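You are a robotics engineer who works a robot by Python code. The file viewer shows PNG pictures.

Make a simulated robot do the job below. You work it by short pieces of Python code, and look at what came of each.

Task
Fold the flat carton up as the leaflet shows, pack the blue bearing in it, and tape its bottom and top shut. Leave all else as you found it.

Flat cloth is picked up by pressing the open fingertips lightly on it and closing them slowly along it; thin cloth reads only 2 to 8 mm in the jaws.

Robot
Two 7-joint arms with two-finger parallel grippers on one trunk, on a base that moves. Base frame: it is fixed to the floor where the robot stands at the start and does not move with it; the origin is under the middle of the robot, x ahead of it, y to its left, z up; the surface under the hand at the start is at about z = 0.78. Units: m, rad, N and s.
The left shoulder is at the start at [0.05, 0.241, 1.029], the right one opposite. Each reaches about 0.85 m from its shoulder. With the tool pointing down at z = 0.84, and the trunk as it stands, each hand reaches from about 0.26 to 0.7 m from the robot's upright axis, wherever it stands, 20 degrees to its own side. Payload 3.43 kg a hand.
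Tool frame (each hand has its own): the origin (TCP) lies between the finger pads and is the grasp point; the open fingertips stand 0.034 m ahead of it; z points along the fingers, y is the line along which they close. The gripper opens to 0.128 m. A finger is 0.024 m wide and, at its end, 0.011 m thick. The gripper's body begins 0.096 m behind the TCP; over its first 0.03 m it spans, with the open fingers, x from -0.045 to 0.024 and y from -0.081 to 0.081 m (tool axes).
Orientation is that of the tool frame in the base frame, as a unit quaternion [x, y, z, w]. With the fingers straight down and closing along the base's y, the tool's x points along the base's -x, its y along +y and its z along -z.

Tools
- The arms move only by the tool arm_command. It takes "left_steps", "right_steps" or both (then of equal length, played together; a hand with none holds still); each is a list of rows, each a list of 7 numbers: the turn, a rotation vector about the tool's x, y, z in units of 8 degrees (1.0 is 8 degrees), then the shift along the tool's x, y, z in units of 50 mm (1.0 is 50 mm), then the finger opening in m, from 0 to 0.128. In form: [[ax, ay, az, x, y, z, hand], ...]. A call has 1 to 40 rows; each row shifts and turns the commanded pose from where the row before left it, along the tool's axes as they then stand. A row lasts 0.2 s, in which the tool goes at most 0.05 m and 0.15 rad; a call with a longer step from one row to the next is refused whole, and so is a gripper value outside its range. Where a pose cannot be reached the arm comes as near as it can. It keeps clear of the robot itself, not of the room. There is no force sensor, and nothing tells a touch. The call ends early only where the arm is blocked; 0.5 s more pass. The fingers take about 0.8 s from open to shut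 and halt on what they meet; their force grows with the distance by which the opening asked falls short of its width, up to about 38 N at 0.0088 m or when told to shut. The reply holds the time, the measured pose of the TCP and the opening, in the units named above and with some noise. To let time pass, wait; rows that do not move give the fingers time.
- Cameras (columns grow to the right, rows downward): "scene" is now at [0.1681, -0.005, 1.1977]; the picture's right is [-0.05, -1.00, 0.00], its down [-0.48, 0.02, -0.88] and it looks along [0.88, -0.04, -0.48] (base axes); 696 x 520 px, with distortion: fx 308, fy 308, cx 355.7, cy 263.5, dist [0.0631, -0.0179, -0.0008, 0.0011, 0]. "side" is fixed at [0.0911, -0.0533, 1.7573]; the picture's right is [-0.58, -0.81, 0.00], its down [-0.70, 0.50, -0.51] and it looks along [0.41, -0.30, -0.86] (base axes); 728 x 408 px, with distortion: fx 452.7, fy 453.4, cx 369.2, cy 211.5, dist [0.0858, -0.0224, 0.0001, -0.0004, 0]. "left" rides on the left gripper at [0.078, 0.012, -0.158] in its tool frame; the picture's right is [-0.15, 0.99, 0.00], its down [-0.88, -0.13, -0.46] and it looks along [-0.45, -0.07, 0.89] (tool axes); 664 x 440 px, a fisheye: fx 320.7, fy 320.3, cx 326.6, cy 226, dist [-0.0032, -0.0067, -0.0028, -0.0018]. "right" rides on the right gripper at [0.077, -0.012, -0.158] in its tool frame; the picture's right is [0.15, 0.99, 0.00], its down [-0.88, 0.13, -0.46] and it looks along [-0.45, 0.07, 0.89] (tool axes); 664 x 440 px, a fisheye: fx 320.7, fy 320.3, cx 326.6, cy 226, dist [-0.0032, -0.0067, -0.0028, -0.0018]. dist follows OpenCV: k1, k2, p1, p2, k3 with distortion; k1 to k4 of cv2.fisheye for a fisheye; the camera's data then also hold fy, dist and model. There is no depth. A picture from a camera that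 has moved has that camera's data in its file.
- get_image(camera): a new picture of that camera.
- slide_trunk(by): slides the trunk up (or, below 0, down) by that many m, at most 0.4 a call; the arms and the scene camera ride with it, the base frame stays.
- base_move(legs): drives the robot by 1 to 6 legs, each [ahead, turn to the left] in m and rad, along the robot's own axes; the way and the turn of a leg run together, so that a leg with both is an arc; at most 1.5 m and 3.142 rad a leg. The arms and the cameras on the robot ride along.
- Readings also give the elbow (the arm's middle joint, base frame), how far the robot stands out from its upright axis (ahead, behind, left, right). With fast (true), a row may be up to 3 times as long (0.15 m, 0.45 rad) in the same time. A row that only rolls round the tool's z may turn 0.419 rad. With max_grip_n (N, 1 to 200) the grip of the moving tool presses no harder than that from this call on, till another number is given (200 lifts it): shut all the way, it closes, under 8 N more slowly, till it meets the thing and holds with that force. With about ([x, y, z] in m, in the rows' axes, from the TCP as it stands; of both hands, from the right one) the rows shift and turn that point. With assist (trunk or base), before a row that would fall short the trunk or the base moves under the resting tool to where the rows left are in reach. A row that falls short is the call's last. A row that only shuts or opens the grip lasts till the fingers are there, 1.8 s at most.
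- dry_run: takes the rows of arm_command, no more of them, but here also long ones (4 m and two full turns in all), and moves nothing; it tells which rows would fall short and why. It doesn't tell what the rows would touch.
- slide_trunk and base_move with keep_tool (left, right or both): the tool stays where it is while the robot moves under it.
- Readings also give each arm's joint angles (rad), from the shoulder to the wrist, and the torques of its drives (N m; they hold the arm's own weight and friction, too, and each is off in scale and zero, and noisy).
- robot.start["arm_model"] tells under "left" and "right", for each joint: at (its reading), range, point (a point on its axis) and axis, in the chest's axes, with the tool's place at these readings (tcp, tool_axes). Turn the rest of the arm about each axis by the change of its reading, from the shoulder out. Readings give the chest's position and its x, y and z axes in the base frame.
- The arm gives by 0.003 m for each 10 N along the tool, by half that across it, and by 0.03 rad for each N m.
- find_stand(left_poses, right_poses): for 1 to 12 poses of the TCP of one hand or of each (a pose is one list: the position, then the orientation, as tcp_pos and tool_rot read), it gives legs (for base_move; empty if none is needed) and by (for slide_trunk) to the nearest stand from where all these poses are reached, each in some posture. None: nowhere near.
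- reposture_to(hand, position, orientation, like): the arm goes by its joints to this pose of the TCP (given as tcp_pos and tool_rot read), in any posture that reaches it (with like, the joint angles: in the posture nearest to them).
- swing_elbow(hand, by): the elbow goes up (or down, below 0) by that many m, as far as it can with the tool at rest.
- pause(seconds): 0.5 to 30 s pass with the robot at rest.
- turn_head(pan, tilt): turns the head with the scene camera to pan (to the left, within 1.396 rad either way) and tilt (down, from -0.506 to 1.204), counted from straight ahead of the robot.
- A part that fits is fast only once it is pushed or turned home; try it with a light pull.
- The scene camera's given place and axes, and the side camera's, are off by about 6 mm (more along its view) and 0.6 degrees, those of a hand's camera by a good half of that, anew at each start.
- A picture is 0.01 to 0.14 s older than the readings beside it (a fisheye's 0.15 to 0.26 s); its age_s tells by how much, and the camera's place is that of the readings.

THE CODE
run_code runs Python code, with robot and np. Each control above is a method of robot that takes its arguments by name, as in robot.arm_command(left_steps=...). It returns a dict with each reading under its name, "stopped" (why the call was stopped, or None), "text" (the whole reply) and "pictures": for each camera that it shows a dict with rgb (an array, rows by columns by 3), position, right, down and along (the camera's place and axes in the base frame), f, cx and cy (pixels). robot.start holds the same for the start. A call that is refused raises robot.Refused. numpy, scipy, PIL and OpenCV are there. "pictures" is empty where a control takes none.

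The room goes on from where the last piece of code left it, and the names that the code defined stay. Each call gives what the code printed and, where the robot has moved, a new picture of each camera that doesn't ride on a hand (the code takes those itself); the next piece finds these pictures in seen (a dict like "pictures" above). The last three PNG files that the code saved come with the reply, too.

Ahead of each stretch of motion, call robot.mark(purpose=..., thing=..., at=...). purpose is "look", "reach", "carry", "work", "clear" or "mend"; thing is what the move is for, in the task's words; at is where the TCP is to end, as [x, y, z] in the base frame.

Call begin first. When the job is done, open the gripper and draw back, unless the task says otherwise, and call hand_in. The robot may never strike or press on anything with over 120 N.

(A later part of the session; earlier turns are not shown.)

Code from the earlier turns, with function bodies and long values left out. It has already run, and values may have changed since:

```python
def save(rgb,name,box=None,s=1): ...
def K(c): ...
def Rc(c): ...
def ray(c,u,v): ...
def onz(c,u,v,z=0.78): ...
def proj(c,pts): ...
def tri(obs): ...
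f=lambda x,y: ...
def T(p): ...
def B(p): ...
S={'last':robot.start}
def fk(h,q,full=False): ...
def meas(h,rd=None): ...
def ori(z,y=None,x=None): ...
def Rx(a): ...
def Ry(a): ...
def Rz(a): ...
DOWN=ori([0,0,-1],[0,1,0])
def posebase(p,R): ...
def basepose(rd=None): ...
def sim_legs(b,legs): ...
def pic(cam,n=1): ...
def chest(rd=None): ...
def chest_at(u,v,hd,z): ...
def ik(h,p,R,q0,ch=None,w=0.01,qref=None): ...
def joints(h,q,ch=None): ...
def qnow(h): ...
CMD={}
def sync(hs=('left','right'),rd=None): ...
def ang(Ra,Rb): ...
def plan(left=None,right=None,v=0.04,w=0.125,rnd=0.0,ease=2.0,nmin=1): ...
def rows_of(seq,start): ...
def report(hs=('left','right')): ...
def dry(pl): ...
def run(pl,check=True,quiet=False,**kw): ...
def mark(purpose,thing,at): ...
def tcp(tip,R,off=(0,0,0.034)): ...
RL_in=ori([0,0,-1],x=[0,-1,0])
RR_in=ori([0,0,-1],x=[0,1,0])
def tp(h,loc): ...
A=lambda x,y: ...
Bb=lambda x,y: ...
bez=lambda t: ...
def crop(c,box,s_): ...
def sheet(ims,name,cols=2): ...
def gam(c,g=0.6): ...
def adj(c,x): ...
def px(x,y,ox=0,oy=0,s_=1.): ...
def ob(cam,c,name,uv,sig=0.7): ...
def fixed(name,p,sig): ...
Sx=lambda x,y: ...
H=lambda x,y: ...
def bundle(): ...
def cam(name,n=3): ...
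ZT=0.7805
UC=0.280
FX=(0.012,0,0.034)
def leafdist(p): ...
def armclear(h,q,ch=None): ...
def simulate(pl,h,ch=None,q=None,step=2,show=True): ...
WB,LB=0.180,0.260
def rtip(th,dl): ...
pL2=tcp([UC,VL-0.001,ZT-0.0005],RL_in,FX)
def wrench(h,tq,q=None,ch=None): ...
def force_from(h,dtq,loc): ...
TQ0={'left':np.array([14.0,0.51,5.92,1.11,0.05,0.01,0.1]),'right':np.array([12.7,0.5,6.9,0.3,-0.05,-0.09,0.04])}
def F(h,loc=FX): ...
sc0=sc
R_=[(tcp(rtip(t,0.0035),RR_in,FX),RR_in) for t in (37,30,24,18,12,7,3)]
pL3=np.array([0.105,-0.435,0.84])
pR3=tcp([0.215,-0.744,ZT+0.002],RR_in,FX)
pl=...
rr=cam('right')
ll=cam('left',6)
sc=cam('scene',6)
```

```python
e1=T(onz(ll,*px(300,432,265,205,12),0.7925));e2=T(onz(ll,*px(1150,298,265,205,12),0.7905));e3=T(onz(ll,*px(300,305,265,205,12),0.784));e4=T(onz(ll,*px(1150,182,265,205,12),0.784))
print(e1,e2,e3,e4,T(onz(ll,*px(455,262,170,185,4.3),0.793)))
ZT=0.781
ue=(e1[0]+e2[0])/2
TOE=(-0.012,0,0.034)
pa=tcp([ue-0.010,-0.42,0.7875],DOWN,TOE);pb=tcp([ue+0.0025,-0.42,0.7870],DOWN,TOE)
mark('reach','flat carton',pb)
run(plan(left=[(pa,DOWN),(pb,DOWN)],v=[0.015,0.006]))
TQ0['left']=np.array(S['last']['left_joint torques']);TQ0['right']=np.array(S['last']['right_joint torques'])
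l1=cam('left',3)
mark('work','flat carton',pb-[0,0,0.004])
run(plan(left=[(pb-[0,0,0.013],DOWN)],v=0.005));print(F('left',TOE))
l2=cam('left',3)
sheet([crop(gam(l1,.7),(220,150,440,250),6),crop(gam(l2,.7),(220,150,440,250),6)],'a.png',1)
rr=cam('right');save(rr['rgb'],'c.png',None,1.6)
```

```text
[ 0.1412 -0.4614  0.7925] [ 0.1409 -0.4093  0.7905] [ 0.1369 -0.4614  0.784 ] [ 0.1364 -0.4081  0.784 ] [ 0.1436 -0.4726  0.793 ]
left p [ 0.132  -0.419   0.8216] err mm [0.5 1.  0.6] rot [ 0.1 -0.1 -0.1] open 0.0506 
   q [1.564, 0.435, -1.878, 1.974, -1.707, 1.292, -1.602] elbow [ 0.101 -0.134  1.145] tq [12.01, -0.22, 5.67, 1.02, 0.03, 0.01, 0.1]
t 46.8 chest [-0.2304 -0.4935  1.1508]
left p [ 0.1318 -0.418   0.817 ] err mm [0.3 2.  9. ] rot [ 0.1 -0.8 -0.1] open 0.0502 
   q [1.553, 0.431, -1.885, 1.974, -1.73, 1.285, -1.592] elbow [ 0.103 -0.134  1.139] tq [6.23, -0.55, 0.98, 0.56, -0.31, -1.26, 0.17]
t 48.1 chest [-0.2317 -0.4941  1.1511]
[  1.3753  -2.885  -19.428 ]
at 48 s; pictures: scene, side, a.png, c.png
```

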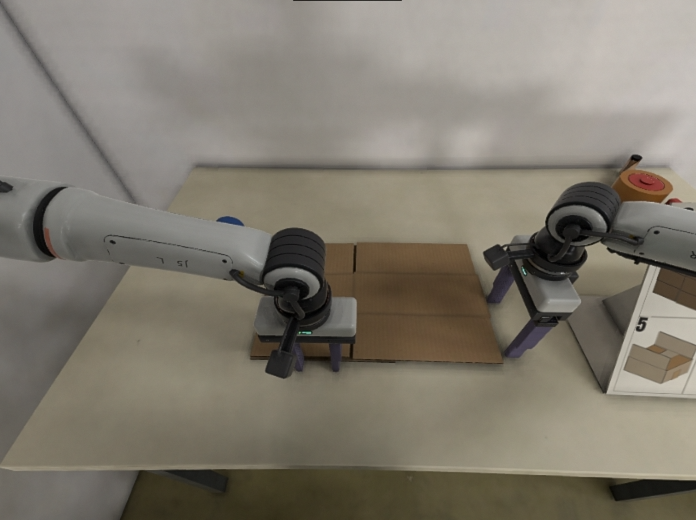

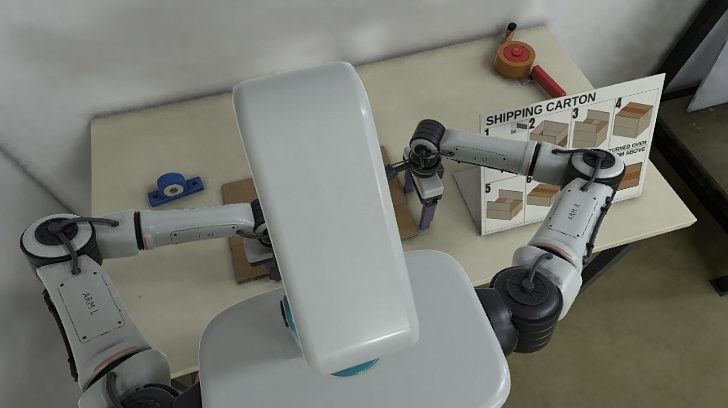

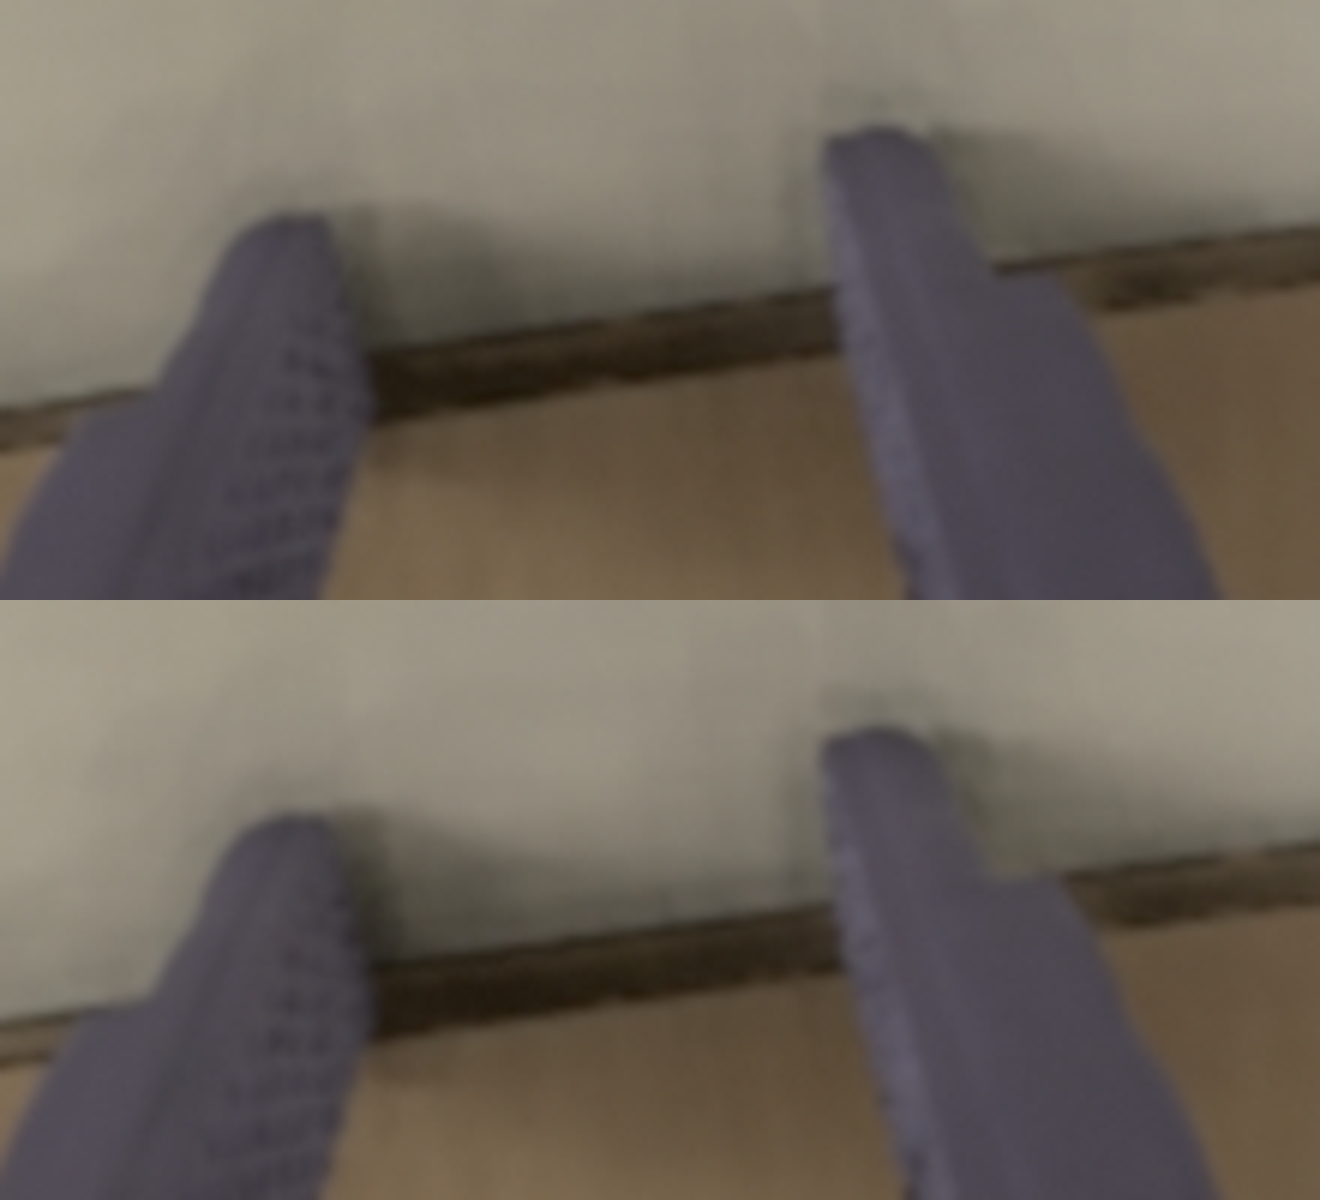

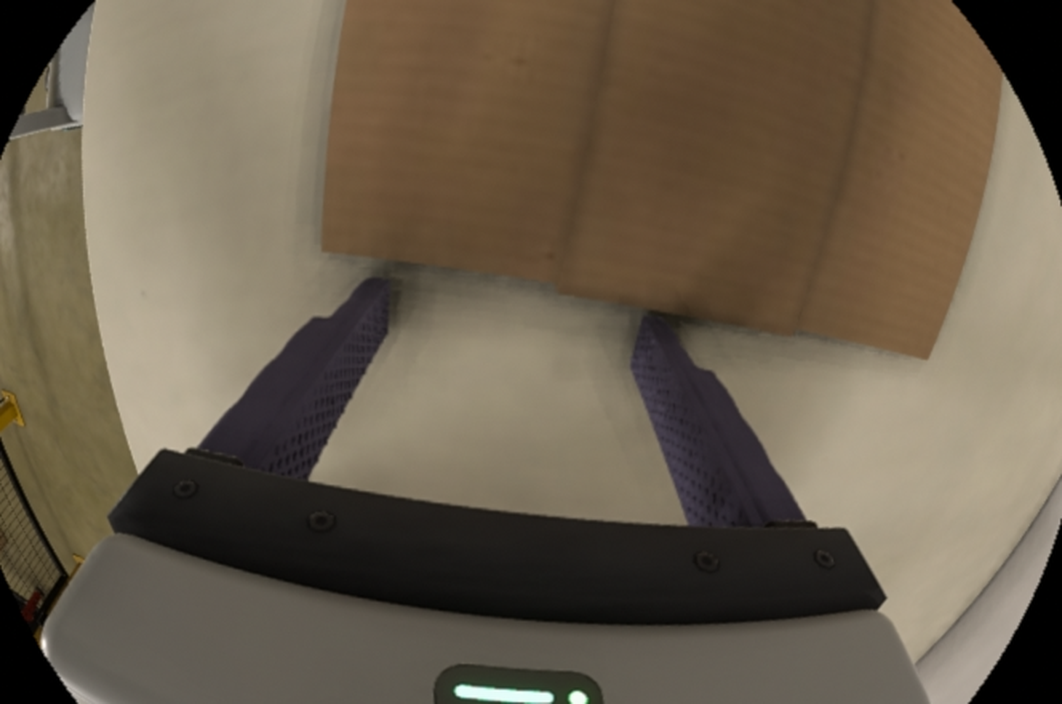

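```python
g1=T(onz(rr,*H(380,257),0.7925));g2=T(onz(rr,*H(655,307),0.7925));print(g1,g2)
RRy=Rz(-2.3)@RR_in
vR=(g1[1]+g2[1])/2
def rtip2(th,dl):
    t=np.deg2rad(th);t0=np.deg2rad(2)
    return np.array([0.215,vR+WB*(np.cos(t0)-np.cos(t))+0.0007+dl,ZT+0.0015+WB*(np.sin(t)-np.sin(t0))])
R_=[(tcp(rtip2(t,0.0045),RRy,FX),RRy) for t in (2,5,8,11)]
mark('work','flat carton',R_[-1][0])
run(plan(right=R_,v=[0.005,0.006,0.006,0.006]));report(('left',));print(F('left',TOE),F('right'))
ll=cam('left');save(ll['rgb'],'b.png',None,1.8)
rr=cam('right');save(rr['rgb'],'c.png',None,1.6)
```

```text
[ 0.1613 -0.7321  0.7925] [ 0.2659 -0.7364  0.7925]
right p [ 0.215  -0.7435  0.8457] err mm [ 0.4 -5.7  1.1] rot [-1.3 -0.   0.1] open 0.1003 
   q [1.356, 0.937, -1.527, 1.857, -1.742, 1.503, -0.588] elbow [ 0.028 -0.969  1.109] tq [11.35, -5.04, 8.35, 3.33, 1.99, -2.15, 0.01]
t 50.3 chest [-0.2311 -0.4941  1.152 ]
left p [ 0.1318 -0.4181  0.817 ] err mm [0.3 1.9 9. ] rot [ 0.2 -0.9 -0.1] open 0.0502 
   q [1.553, 0.433, -1.885, 1.976, -1.73, 1.285, -1.592] elbow [ 0.103 -0.134  1.139] tq [6.14, -1.01, 1.54, 0.36, -0.29, -1.38, 0.09]
t 50.3 chest [-0.2311 -0.4941  1.152 ]
[  1.7512  -4.1947 -19.7535] [-0.4098 11.7929  0.3561]
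at 50 s; pictures: scene, side, b.png, c.png
```

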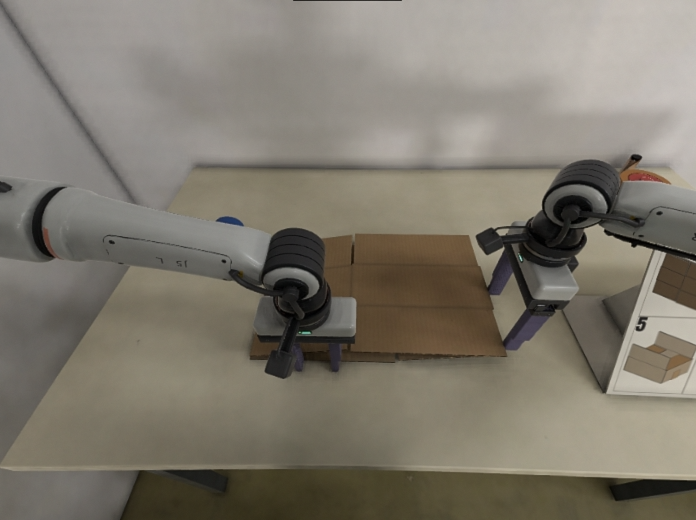

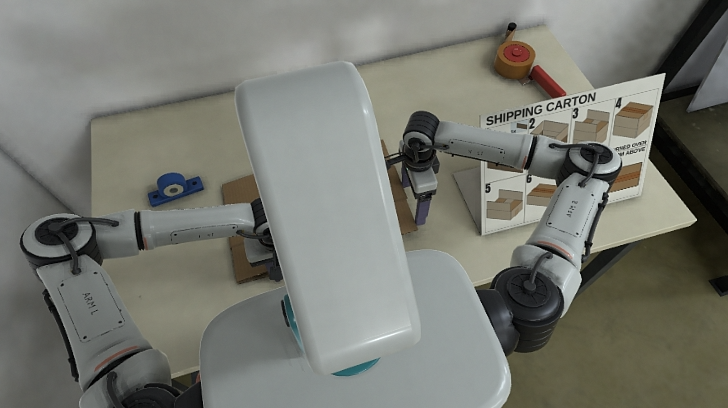

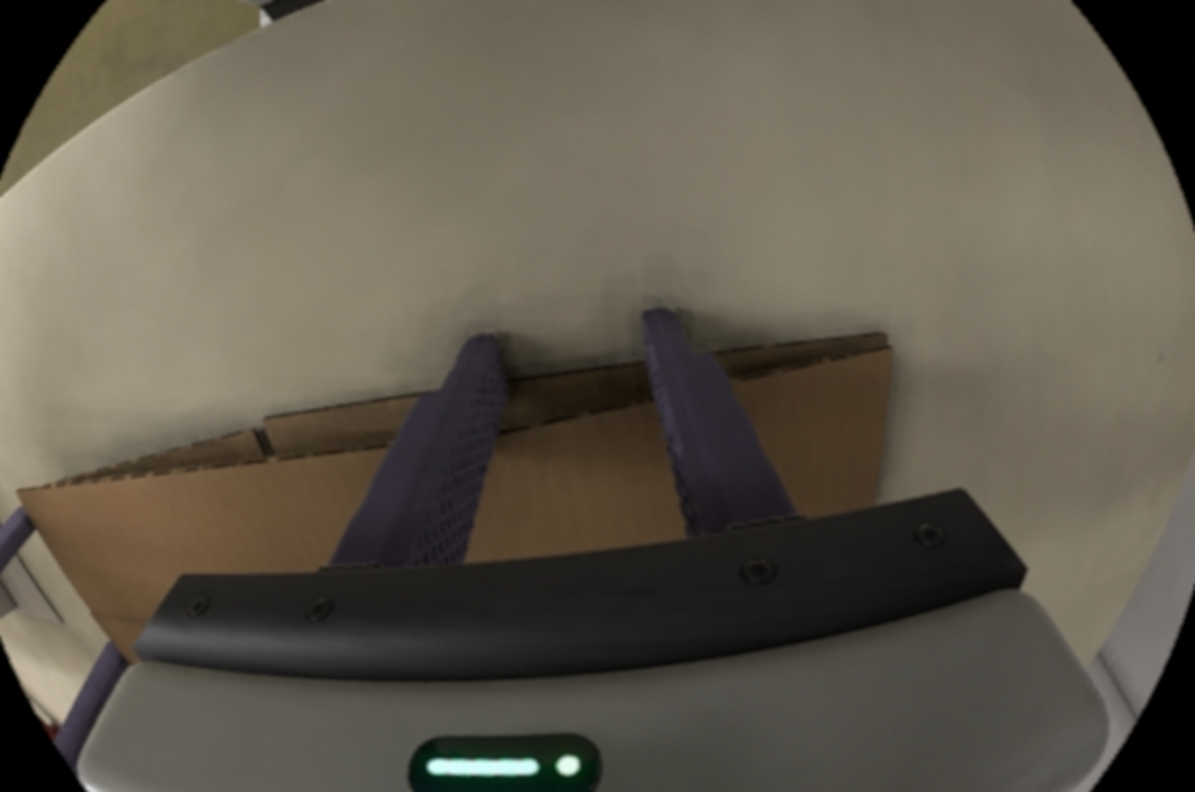

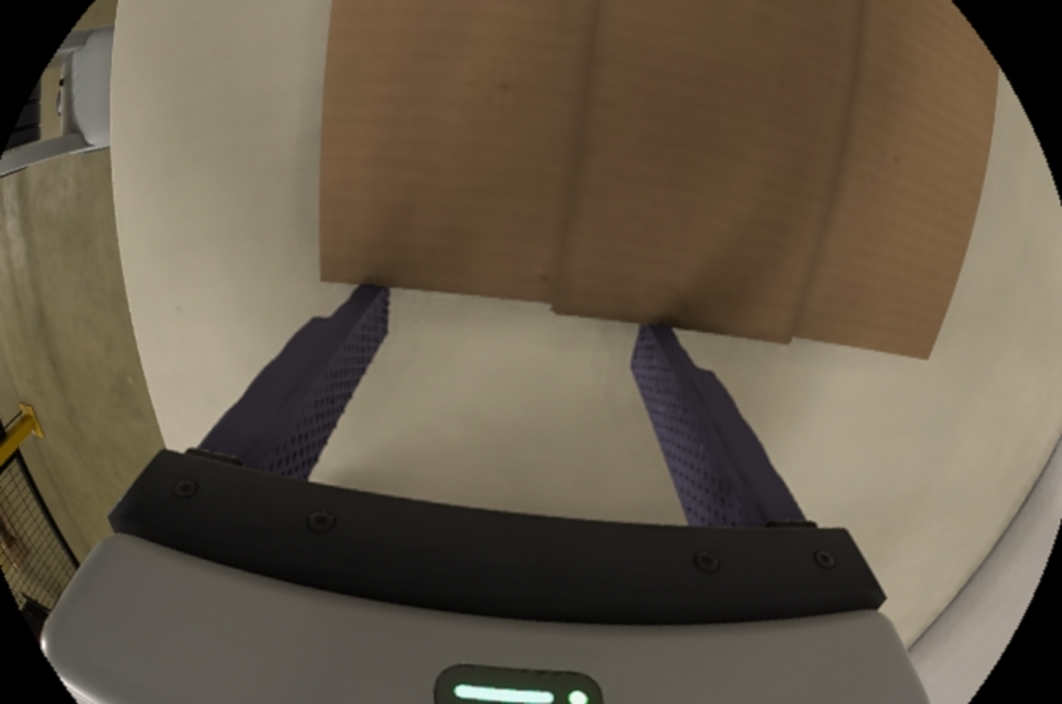

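```python
R_=[(tcp(rtip2(t,0.003),RRy,FX),RRy) for t in (14,17,20,24)]
mark('work','flat carton',R_[-1][0])
run(plan(right=R_,v=0.01));report(('left',));print(F('left',TOE),F('right'))
ll=cam('left');save(ll['rgb'],'b.png',None,1.8)
```

```text
right p [ 0.2144 -0.7305  0.8853] err mm [-0.1 -3.5  1.9] rot [-1.1 -0.3  0.6] open 0.1002 
   q [1.419, 0.916, -1.482, 1.88, -1.681, 1.583, -0.562] elbow [ 0.032 -0.965  1.122] tq [10.71, -2.97, 7.58, 1.31, 1.7, -1.54, 0.09]
t 52.0 chest [-0.231  -0.4939  1.152 ]
left p [ 0.1319 -0.4185  0.817 ] err mm [0.3 1.5 9. ] rot [ 0.1 -1.  -0.3] open 0.0508 
   q [1.553, 0.431, -1.885, 1.976, -1.733, 1.283, -1.592] elbow [ 0.103 -0.134  1.139] tq [6.05, -0.85, 1.45, -0.03, -0.11, -0.99, 0.13]
t 52.0 chest [-0.231  -0.4939  1.152 ]
[  1.9893  -3.5793 -19.9648] [ 0.5127  7.832  -1.5422]
at 52 s; pictures: scene, side, b.png
```

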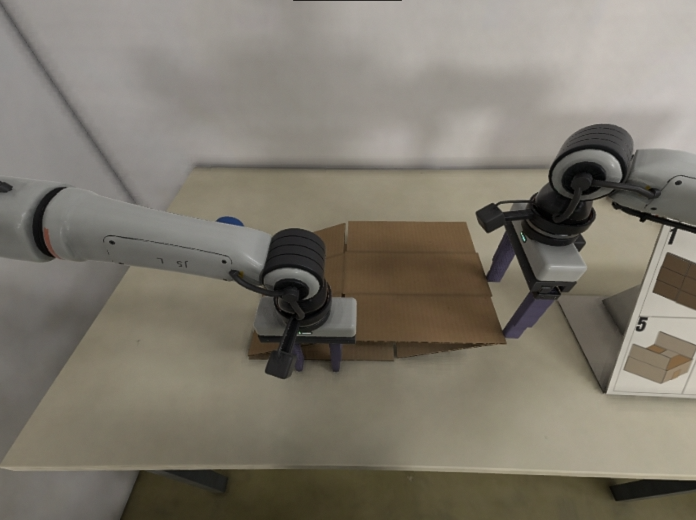

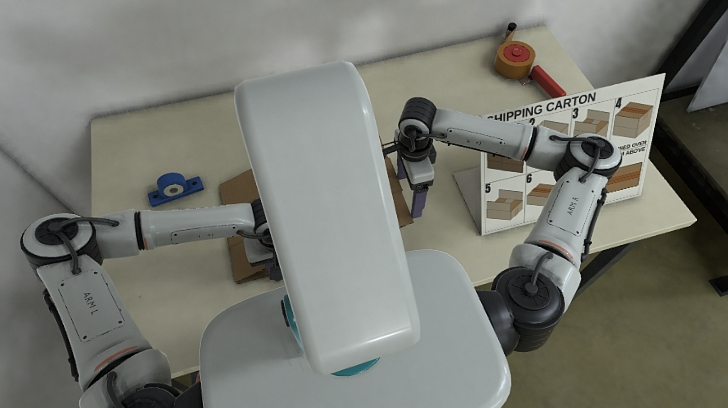

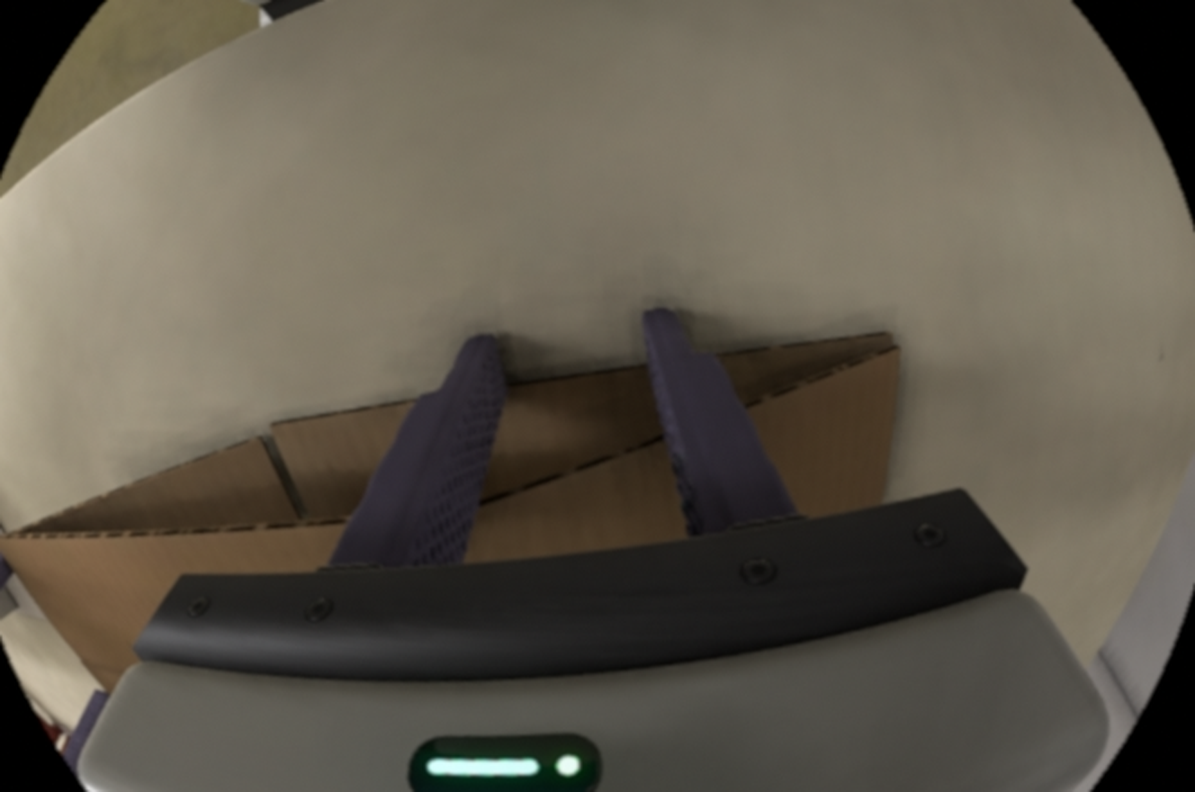

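```python
pl0=CMD['left'][0].copy();pr0=CMD['right'][0].copy()
pL4=tcp([UC,-0.280,ZT+0.012],RL_in,FX)
mark('reach','flat carton',pL4)
pl=plan(left=[(pl0+[0,0,0.012],DOWN),(pl0+[-0.025,0.01,0.025],DOWN),([0.10,-0.31,0.86],Rz(35)@DOWN),([0.19,-0.265,0.85],RL_in),(pL4,RL_in,0.05)],
        right=[(pr0+[0,-0.003,0],RRy)],v=[0.008,0.02,0.04,0.04,0.03],rnd=0.5)
run(pl)
ll=cam('left');save(ll['rgb'],'b.png',None,1.6)
rr=cam('right');save(rr['rgb'],'c.png',None,1.6)
sc=cam('scene',4);save(sc['rgb'],'a.png',(200,180,560,400),4)
```

```text
left p [ 0.2825 -0.2684  0.8266] err mm [ 2.5 -0.4 -0.4] rot [-0.2  0.1 -0.2] open 0.0502 
   q [1.541, 0.667, -1.803, 1.499, -1.574, 1.319, -0.759] elbow [ 0.069 -0.071  1.138] tq [14.15, 0.88, 5.52, 0.84, -0.01, -0.04, 0.13]
right p [ 0.215  -0.7298  0.8829] err mm [ 0.4  0.2 -0.5] rot [-0.3  0.   0.4] open 0.1005 
   q [1.419, 0.925, -1.482, 1.881, -1.669, 1.573, -0.567] elbow [ 0.031 -0.964  1.122] tq [10.94, 0.13, 6.77, 0.09, 0.03, -0.01, -0.05]
t 56.6 chest [-0.2296 -0.4939  1.151 ]
at 57 s; pictures: scene, side, b.png, c.png, a.png
```

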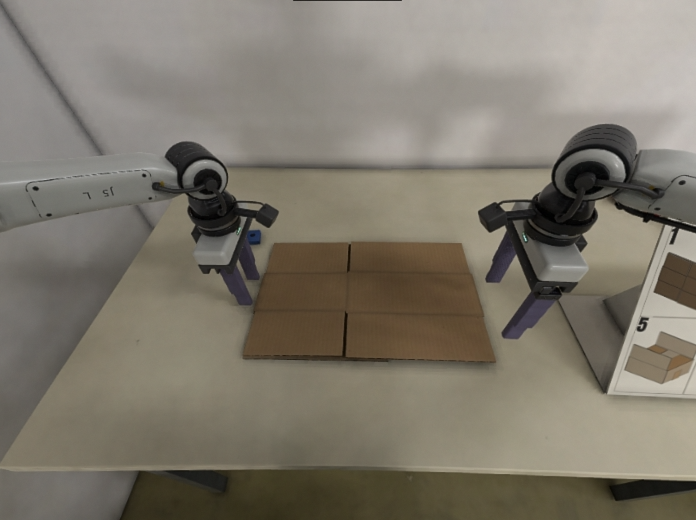

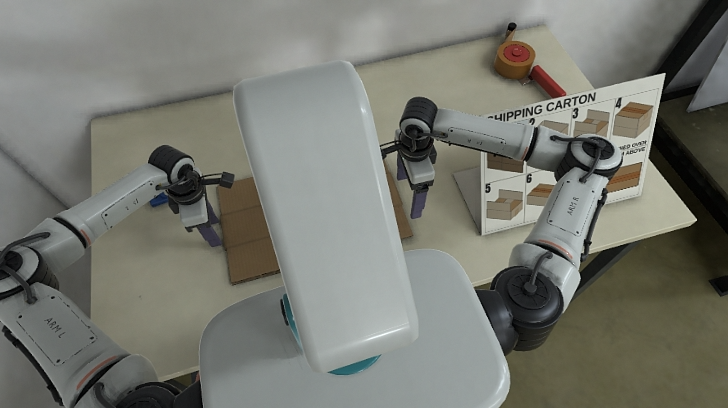

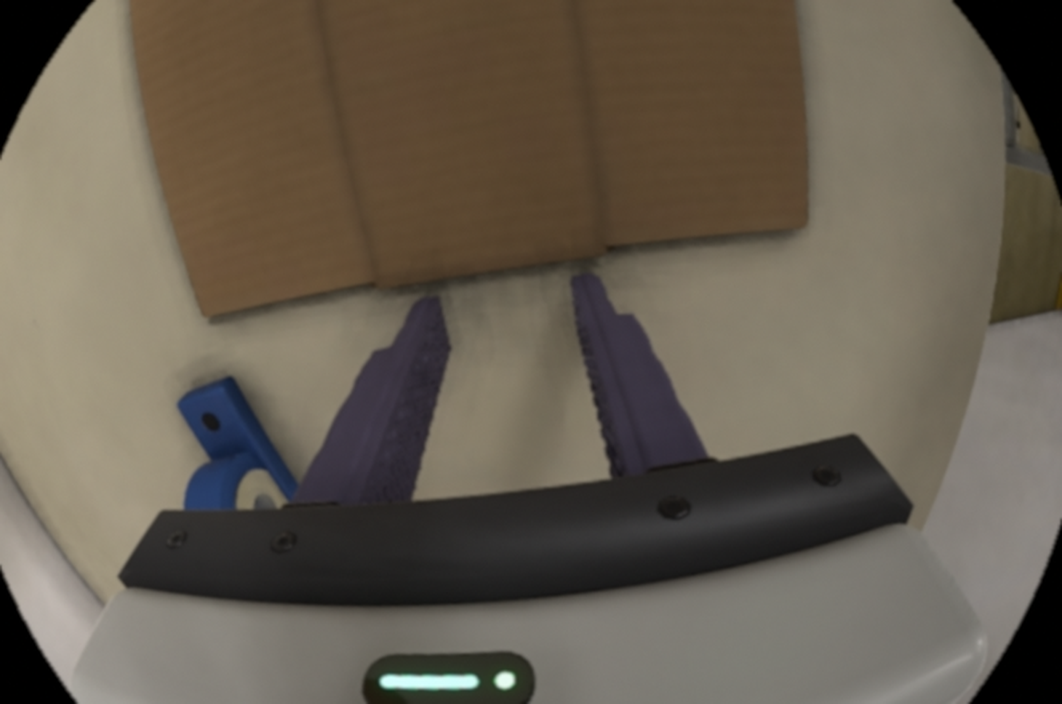

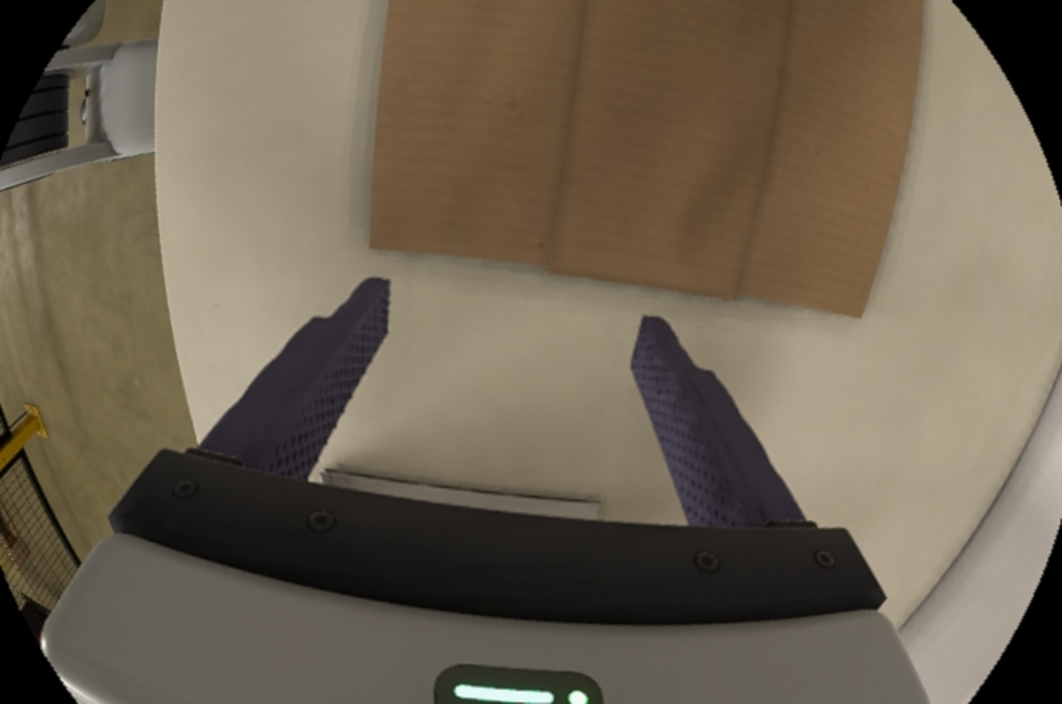

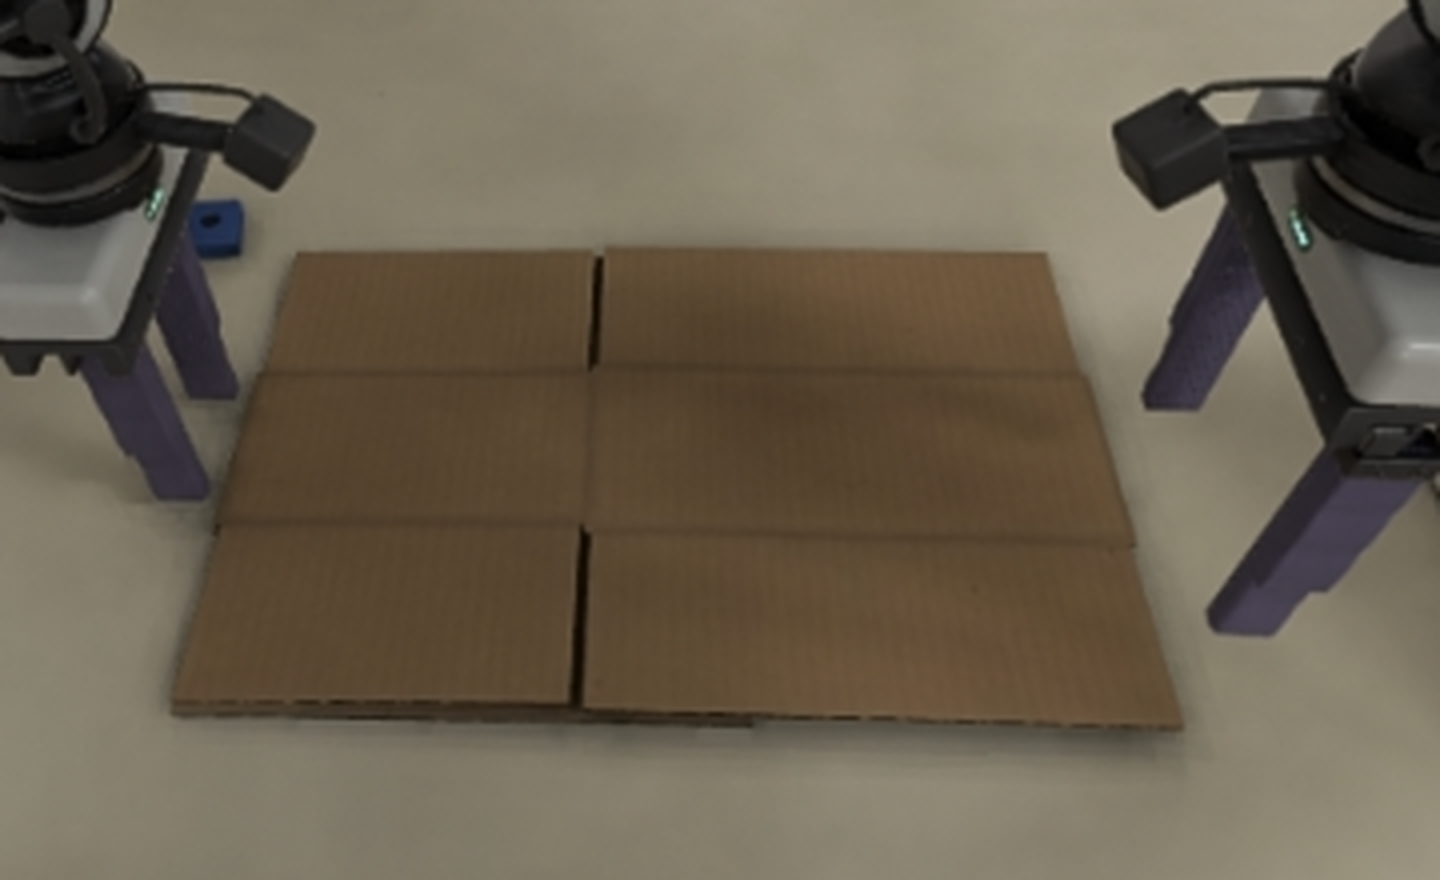

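```python
ll=cam('left',5);rr=cam('right',5)
save(gam(ll,.7)['rgb'],'a.png',(340,120,520,190),8)
for n,uv,z in [('FL',(208,318),.787),('wFL',(376,287),.787),('wNL',(606,254),.787),('NL',(806,226),.786)]: print(n,T(onz(ll,*H(*uv),z)))
for n,uv,z in [('NR',(370,247),.7925),('wNR',(549,272),.7925),('wFR',(738,300),.7925),('FR',(862,318),.7925)]: print(n,T(onz(rr,*H(*uv),z)))
S4=lambda x,y:px(x,y,200,180,4)
for n,uv,z in [('NLtop',(172,699),.787),('NLbot',(172,713),.784),('slot',(572,702),.793),('botlong',(752,724),.784),('NR',(1183,724),.793)]: print(n,T(onz(sc,*S4(*uv),z)))
```

```text
FL [ 0.4202 -0.2897  0.787 ]
wFL [ 0.3318 -0.288   0.787 ]
wNL [ 0.237  -0.2873  0.787 ]
NL [ 0.1459 -0.2911  0.786 ]
NR [ 0.1394 -0.7199  0.7925]
wNR [ 0.2306 -0.7244  0.7925]
wFR [ 0.3347 -0.7256  0.7925]
FR [ 0.4246 -0.7232  0.7925]
NLtop [ 0.1474 -0.2893  0.787 ]
NLbot [ 0.1424 -0.2898  0.784 ]
slot [ 0.1454 -0.4628  0.793 ]
botlong [ 0.1412 -0.5407  0.784 ]
NR [ 0.1424 -0.7208  0.793 ]
at 57 s; pictures: a.png
```

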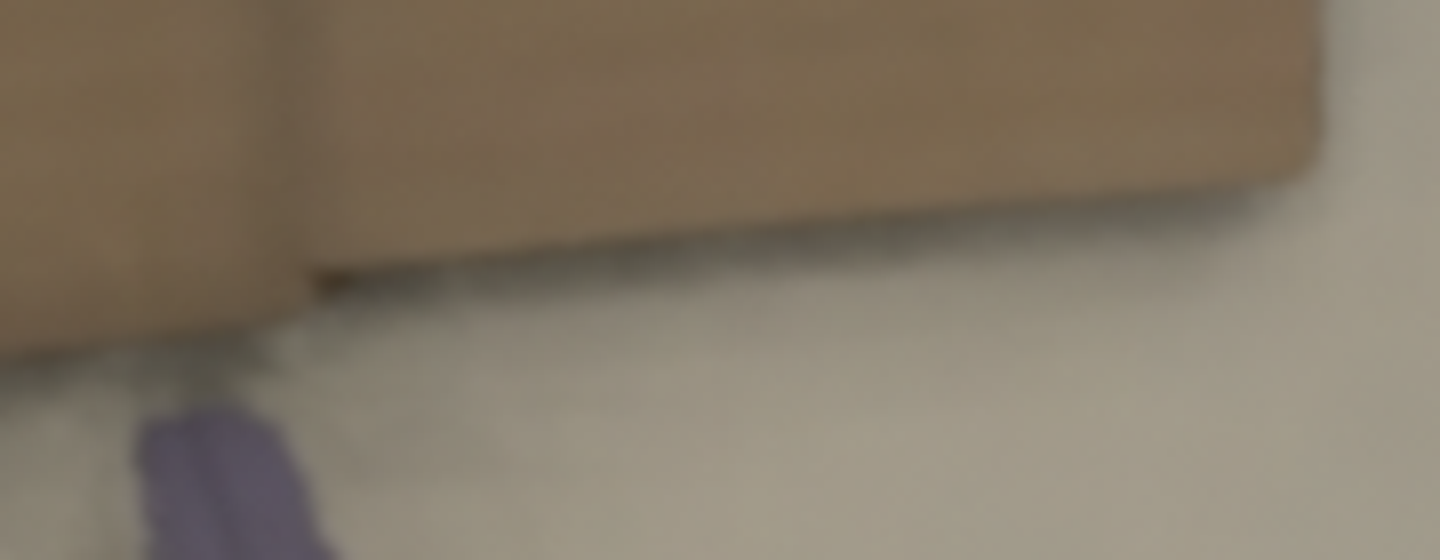

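```python
SC=lambda o:(0.012,-o/2,0.034)      # corner of the left hand's stop finger
VL=-0.287;VR=-0.725
def Lpose(S_,psi,o,tilt=0.,lean=0.):
    R=Rx(-tilt)@Rz(psi)@RL_in@Rx(lean);return (tcp(S_,R,SC(o)),R,o)
print(Lpose([0.243,VL,0.786],41.4,0.128)[0]+Lpose([0.243,VL,0.786],41.4,0.128)[1]@[0.012,0.064,0.034])
left=[Lpose([0.255,-0.275,0.795],5,0.115),Lpose([0.236,-0.279,0.789],30,0.128),Lpose([0.235,-0.280,0.7865],41.4,0.128),Lpose([0.2445,VL-0.0005,0.786],41.4,0.128)]
pR5=tcp([0.265,VR-0.007,ZT+0.002],RR_in,FX)
right=[(pR5+[-0.025,-0.003,0.05],RR_in,0.07),(pR5+[0,-0.002,0.02],RR_in,0.035),(pR5,RR_in,0.03),(pR5,RR_in,0.03)]
mark('mend','flat carton',left[-1][0])
run(plan(left=left,right=right,v=[0.03,0.03,0.015,0.005],nmin=12))
TQ0['left']=np.array(S['last']['left_joint torques']);TQ0['right']=np.array(S['last']['right_joint torques'])
ll=cam('left',4);save(gam(ll,.7)['rgb'],'b.png',None,2)
sc=cam('scene',4);save(gam(sc,.7)['rgb'],'a.png',(220,280,360,390),8)
```

```text
[ 0.147  -0.3716  0.786 ]
left p [ 0.1889 -0.321   0.8202] err mm [ 0.3 -0.2  0.2] rot [ 0.2 -0.2  0.2] open 0.1278 
   q [1.524, 0.705, -1.815, 1.887, -1.698, 1.321, 0.34] elbow [ 0.058 -0.061  1.132] tq [12.06, 0.24, 5.54, 1.83, 0.15, -0.09, 0.12]
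right p [ 0.2644 -0.7447  0.8173] err mm [-0.6 -0.7  0.3] rot [-0.2  0.3  0.2] open 0.0304 
   q [1.319, 0.827, -1.522, 1.607, -1.744, 1.449, -0.77] elbow [ 0.048 -0.942  1.094] tq [12.99, 0.69, 6.55, 0.5, 0.01, 0.01, -0.03]
t 59.7 chest [-0.2306 -0.493   1.1501]
at 60 s; pictures: scene, side, b.png, a.png
```

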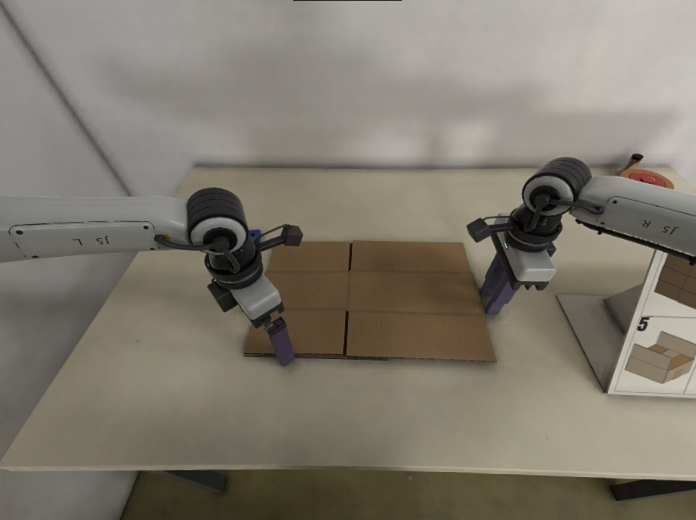

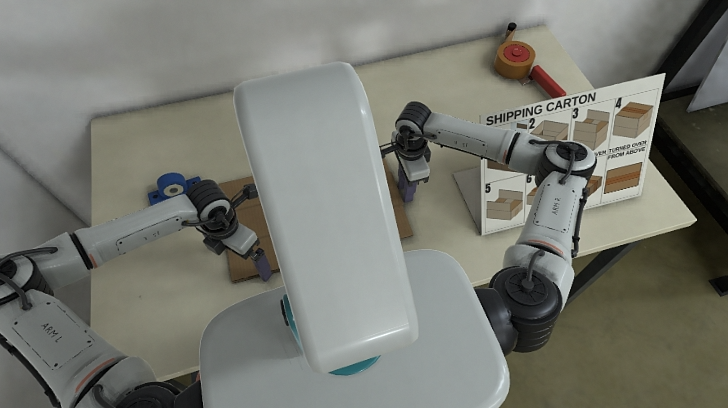

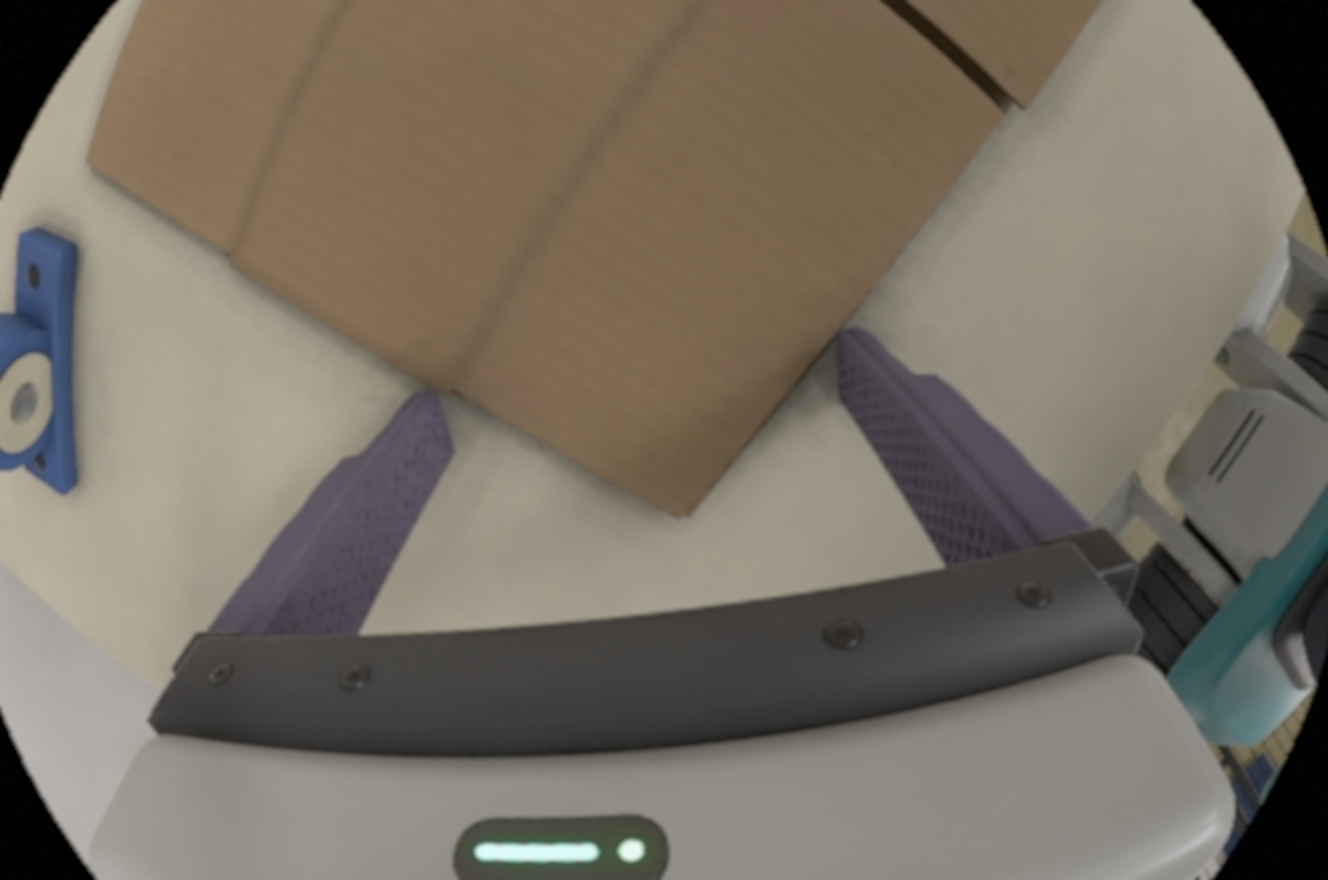

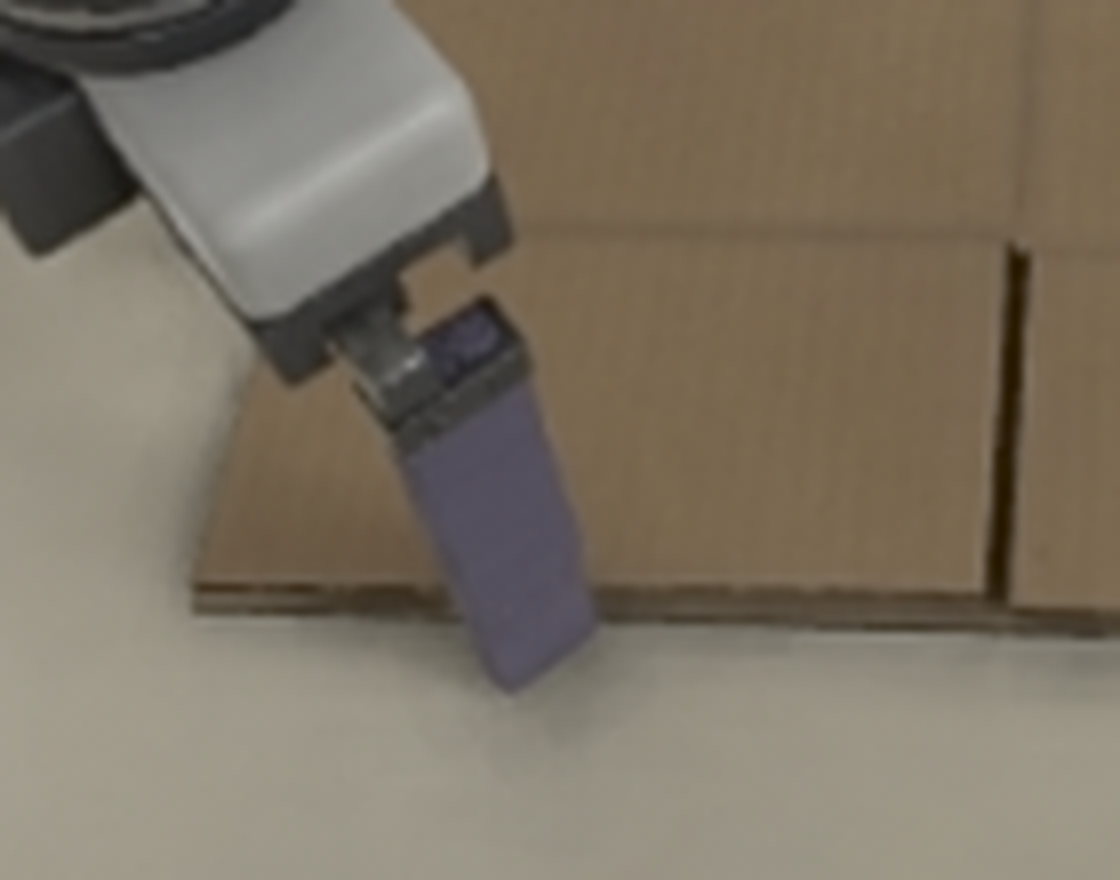

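```python
def rtip3(th,dl,u=0.265):
    t=np.deg2rad(th);t0=np.deg2rad(2)
    return np.array([u,VR+WB*(np.cos(t0)-np.cos(t))+0.0007+dl,ZT+0.001+WB*(np.sin(t)-np.sin(t0))])
mark('work','flat carton',tcp(rtip3(16,0.006),RR_in,FX))
left=[Lpose([0.2445,VL-0.0005,0.7755],41.4,0.128,lean=-0.6),Lpose([0.2445,VL-0.005,0.7755],41.4,0.128,lean=-0.6)]
right=[(pR5,RR_in)]+[(tcp(rtip3(t,0.006),RR_in,FX),RR_in) for t in (2,6,11,16)]
run(plan(left=left,right=right,v=[0.005,0.006,0.007,0.008,0.008]))
print(F('left',(0,0,0.034)),F('right'))
ll=cam('left',2);save(gam(ll,.7)['rgb'],'b.png',None,1.6)
```

```text
left p [ 0.1896 -0.3221  0.8216] err mm [ 0.7  3.  11.4] rot [ 0.4 -0.3  0.5] open 0.128 
   q [1.541, 0.703, -1.836, 1.878, -1.679, 1.307, 0.335] elbow [ 0.061 -0.063  1.135] tq [5.65, -4.77, 2.64, 2.02, 0.13, -2.96, -0.09]
right p [ 0.2655 -0.7343  0.857 ] err mm [  0.5 -10.9  -2.3] rot [-1.7  0.2 -0.6] open 0.0305 
   q [1.41, 0.801, -1.52, 1.639, -1.705, 1.541, -0.705] elbow [ 0.055 -0.938  1.115] tq [13.18, -8.6, 9.84, 4.9, 3.49, -2.59, -0.17]
t 62.4 chest [-0.2306 -0.4947  1.1487]
[  4.3824 -11.8521 -22.1727] [-2.1049 17.8754  1.7249]
at 63 s; pictures: scene, side, b.png
```

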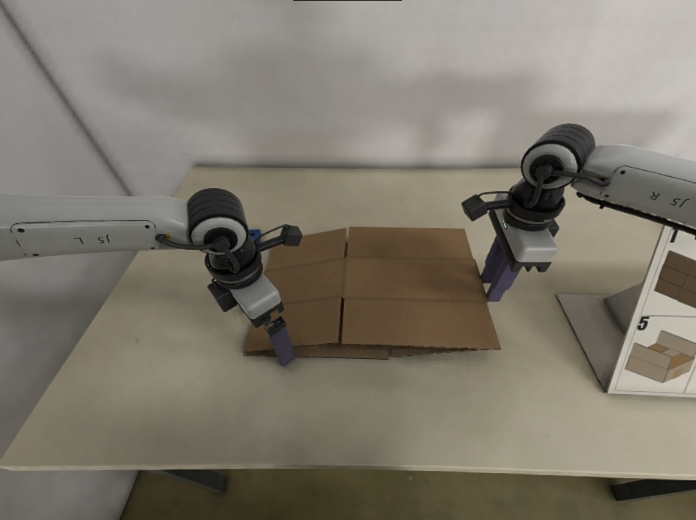

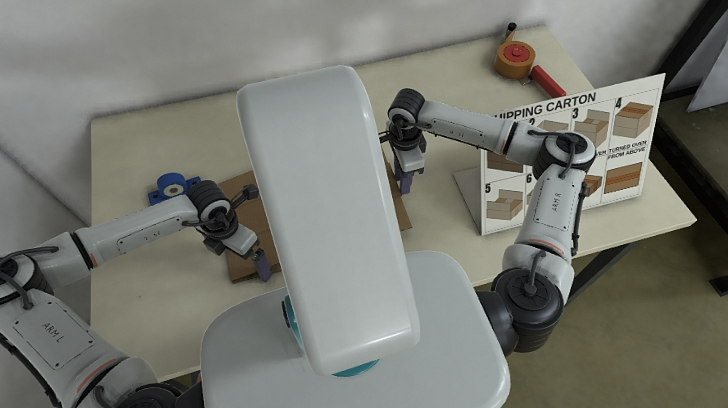

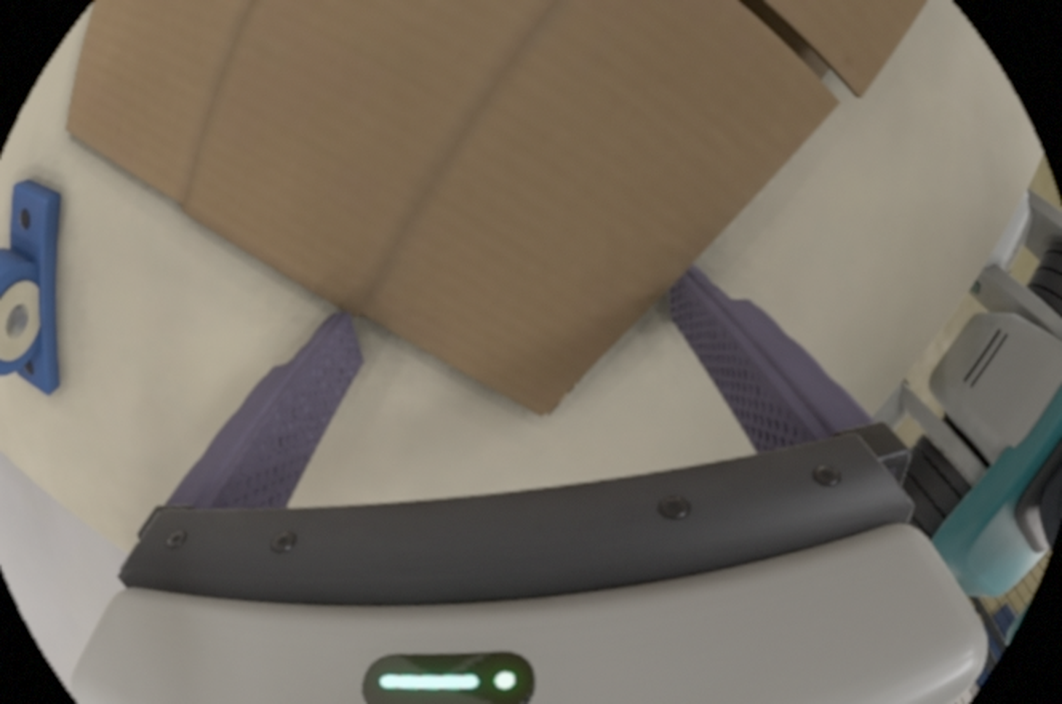

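```python
ll2=cam('left',5);sc=cam('scene',5)
sheet([crop(gam(ll2,.7),(170,160,290,240),8),crop(gam(ll2,.7),(380,130,500,210),8)],'a.png',1)
save(gam(sc,.7)['rgb'],'b.png',(220,280,420,390),7)
p,R=meas('left');print('S',p+R@SC(0.128),'P',p+R@[0.012,0.064,0.034])
for n,uv,z in [('wFL',(186,208),.787),('wNL',(358,316),.787),('NL',(543,414),.786)]: print(n,T(onz(ll2,*H(*uv),z)))
```

```text
S [ 0.2451 -0.2882  0.7875] P [ 0.1499 -0.3738  0.7877]
wFL [ 0.3308 -0.2904  0.787 ]
wNL [ 0.2399 -0.2888  0.787 ]
NL [ 0.1511 -0.2916  0.786 ]
at 63 s; pictures: a.png, b.png
```

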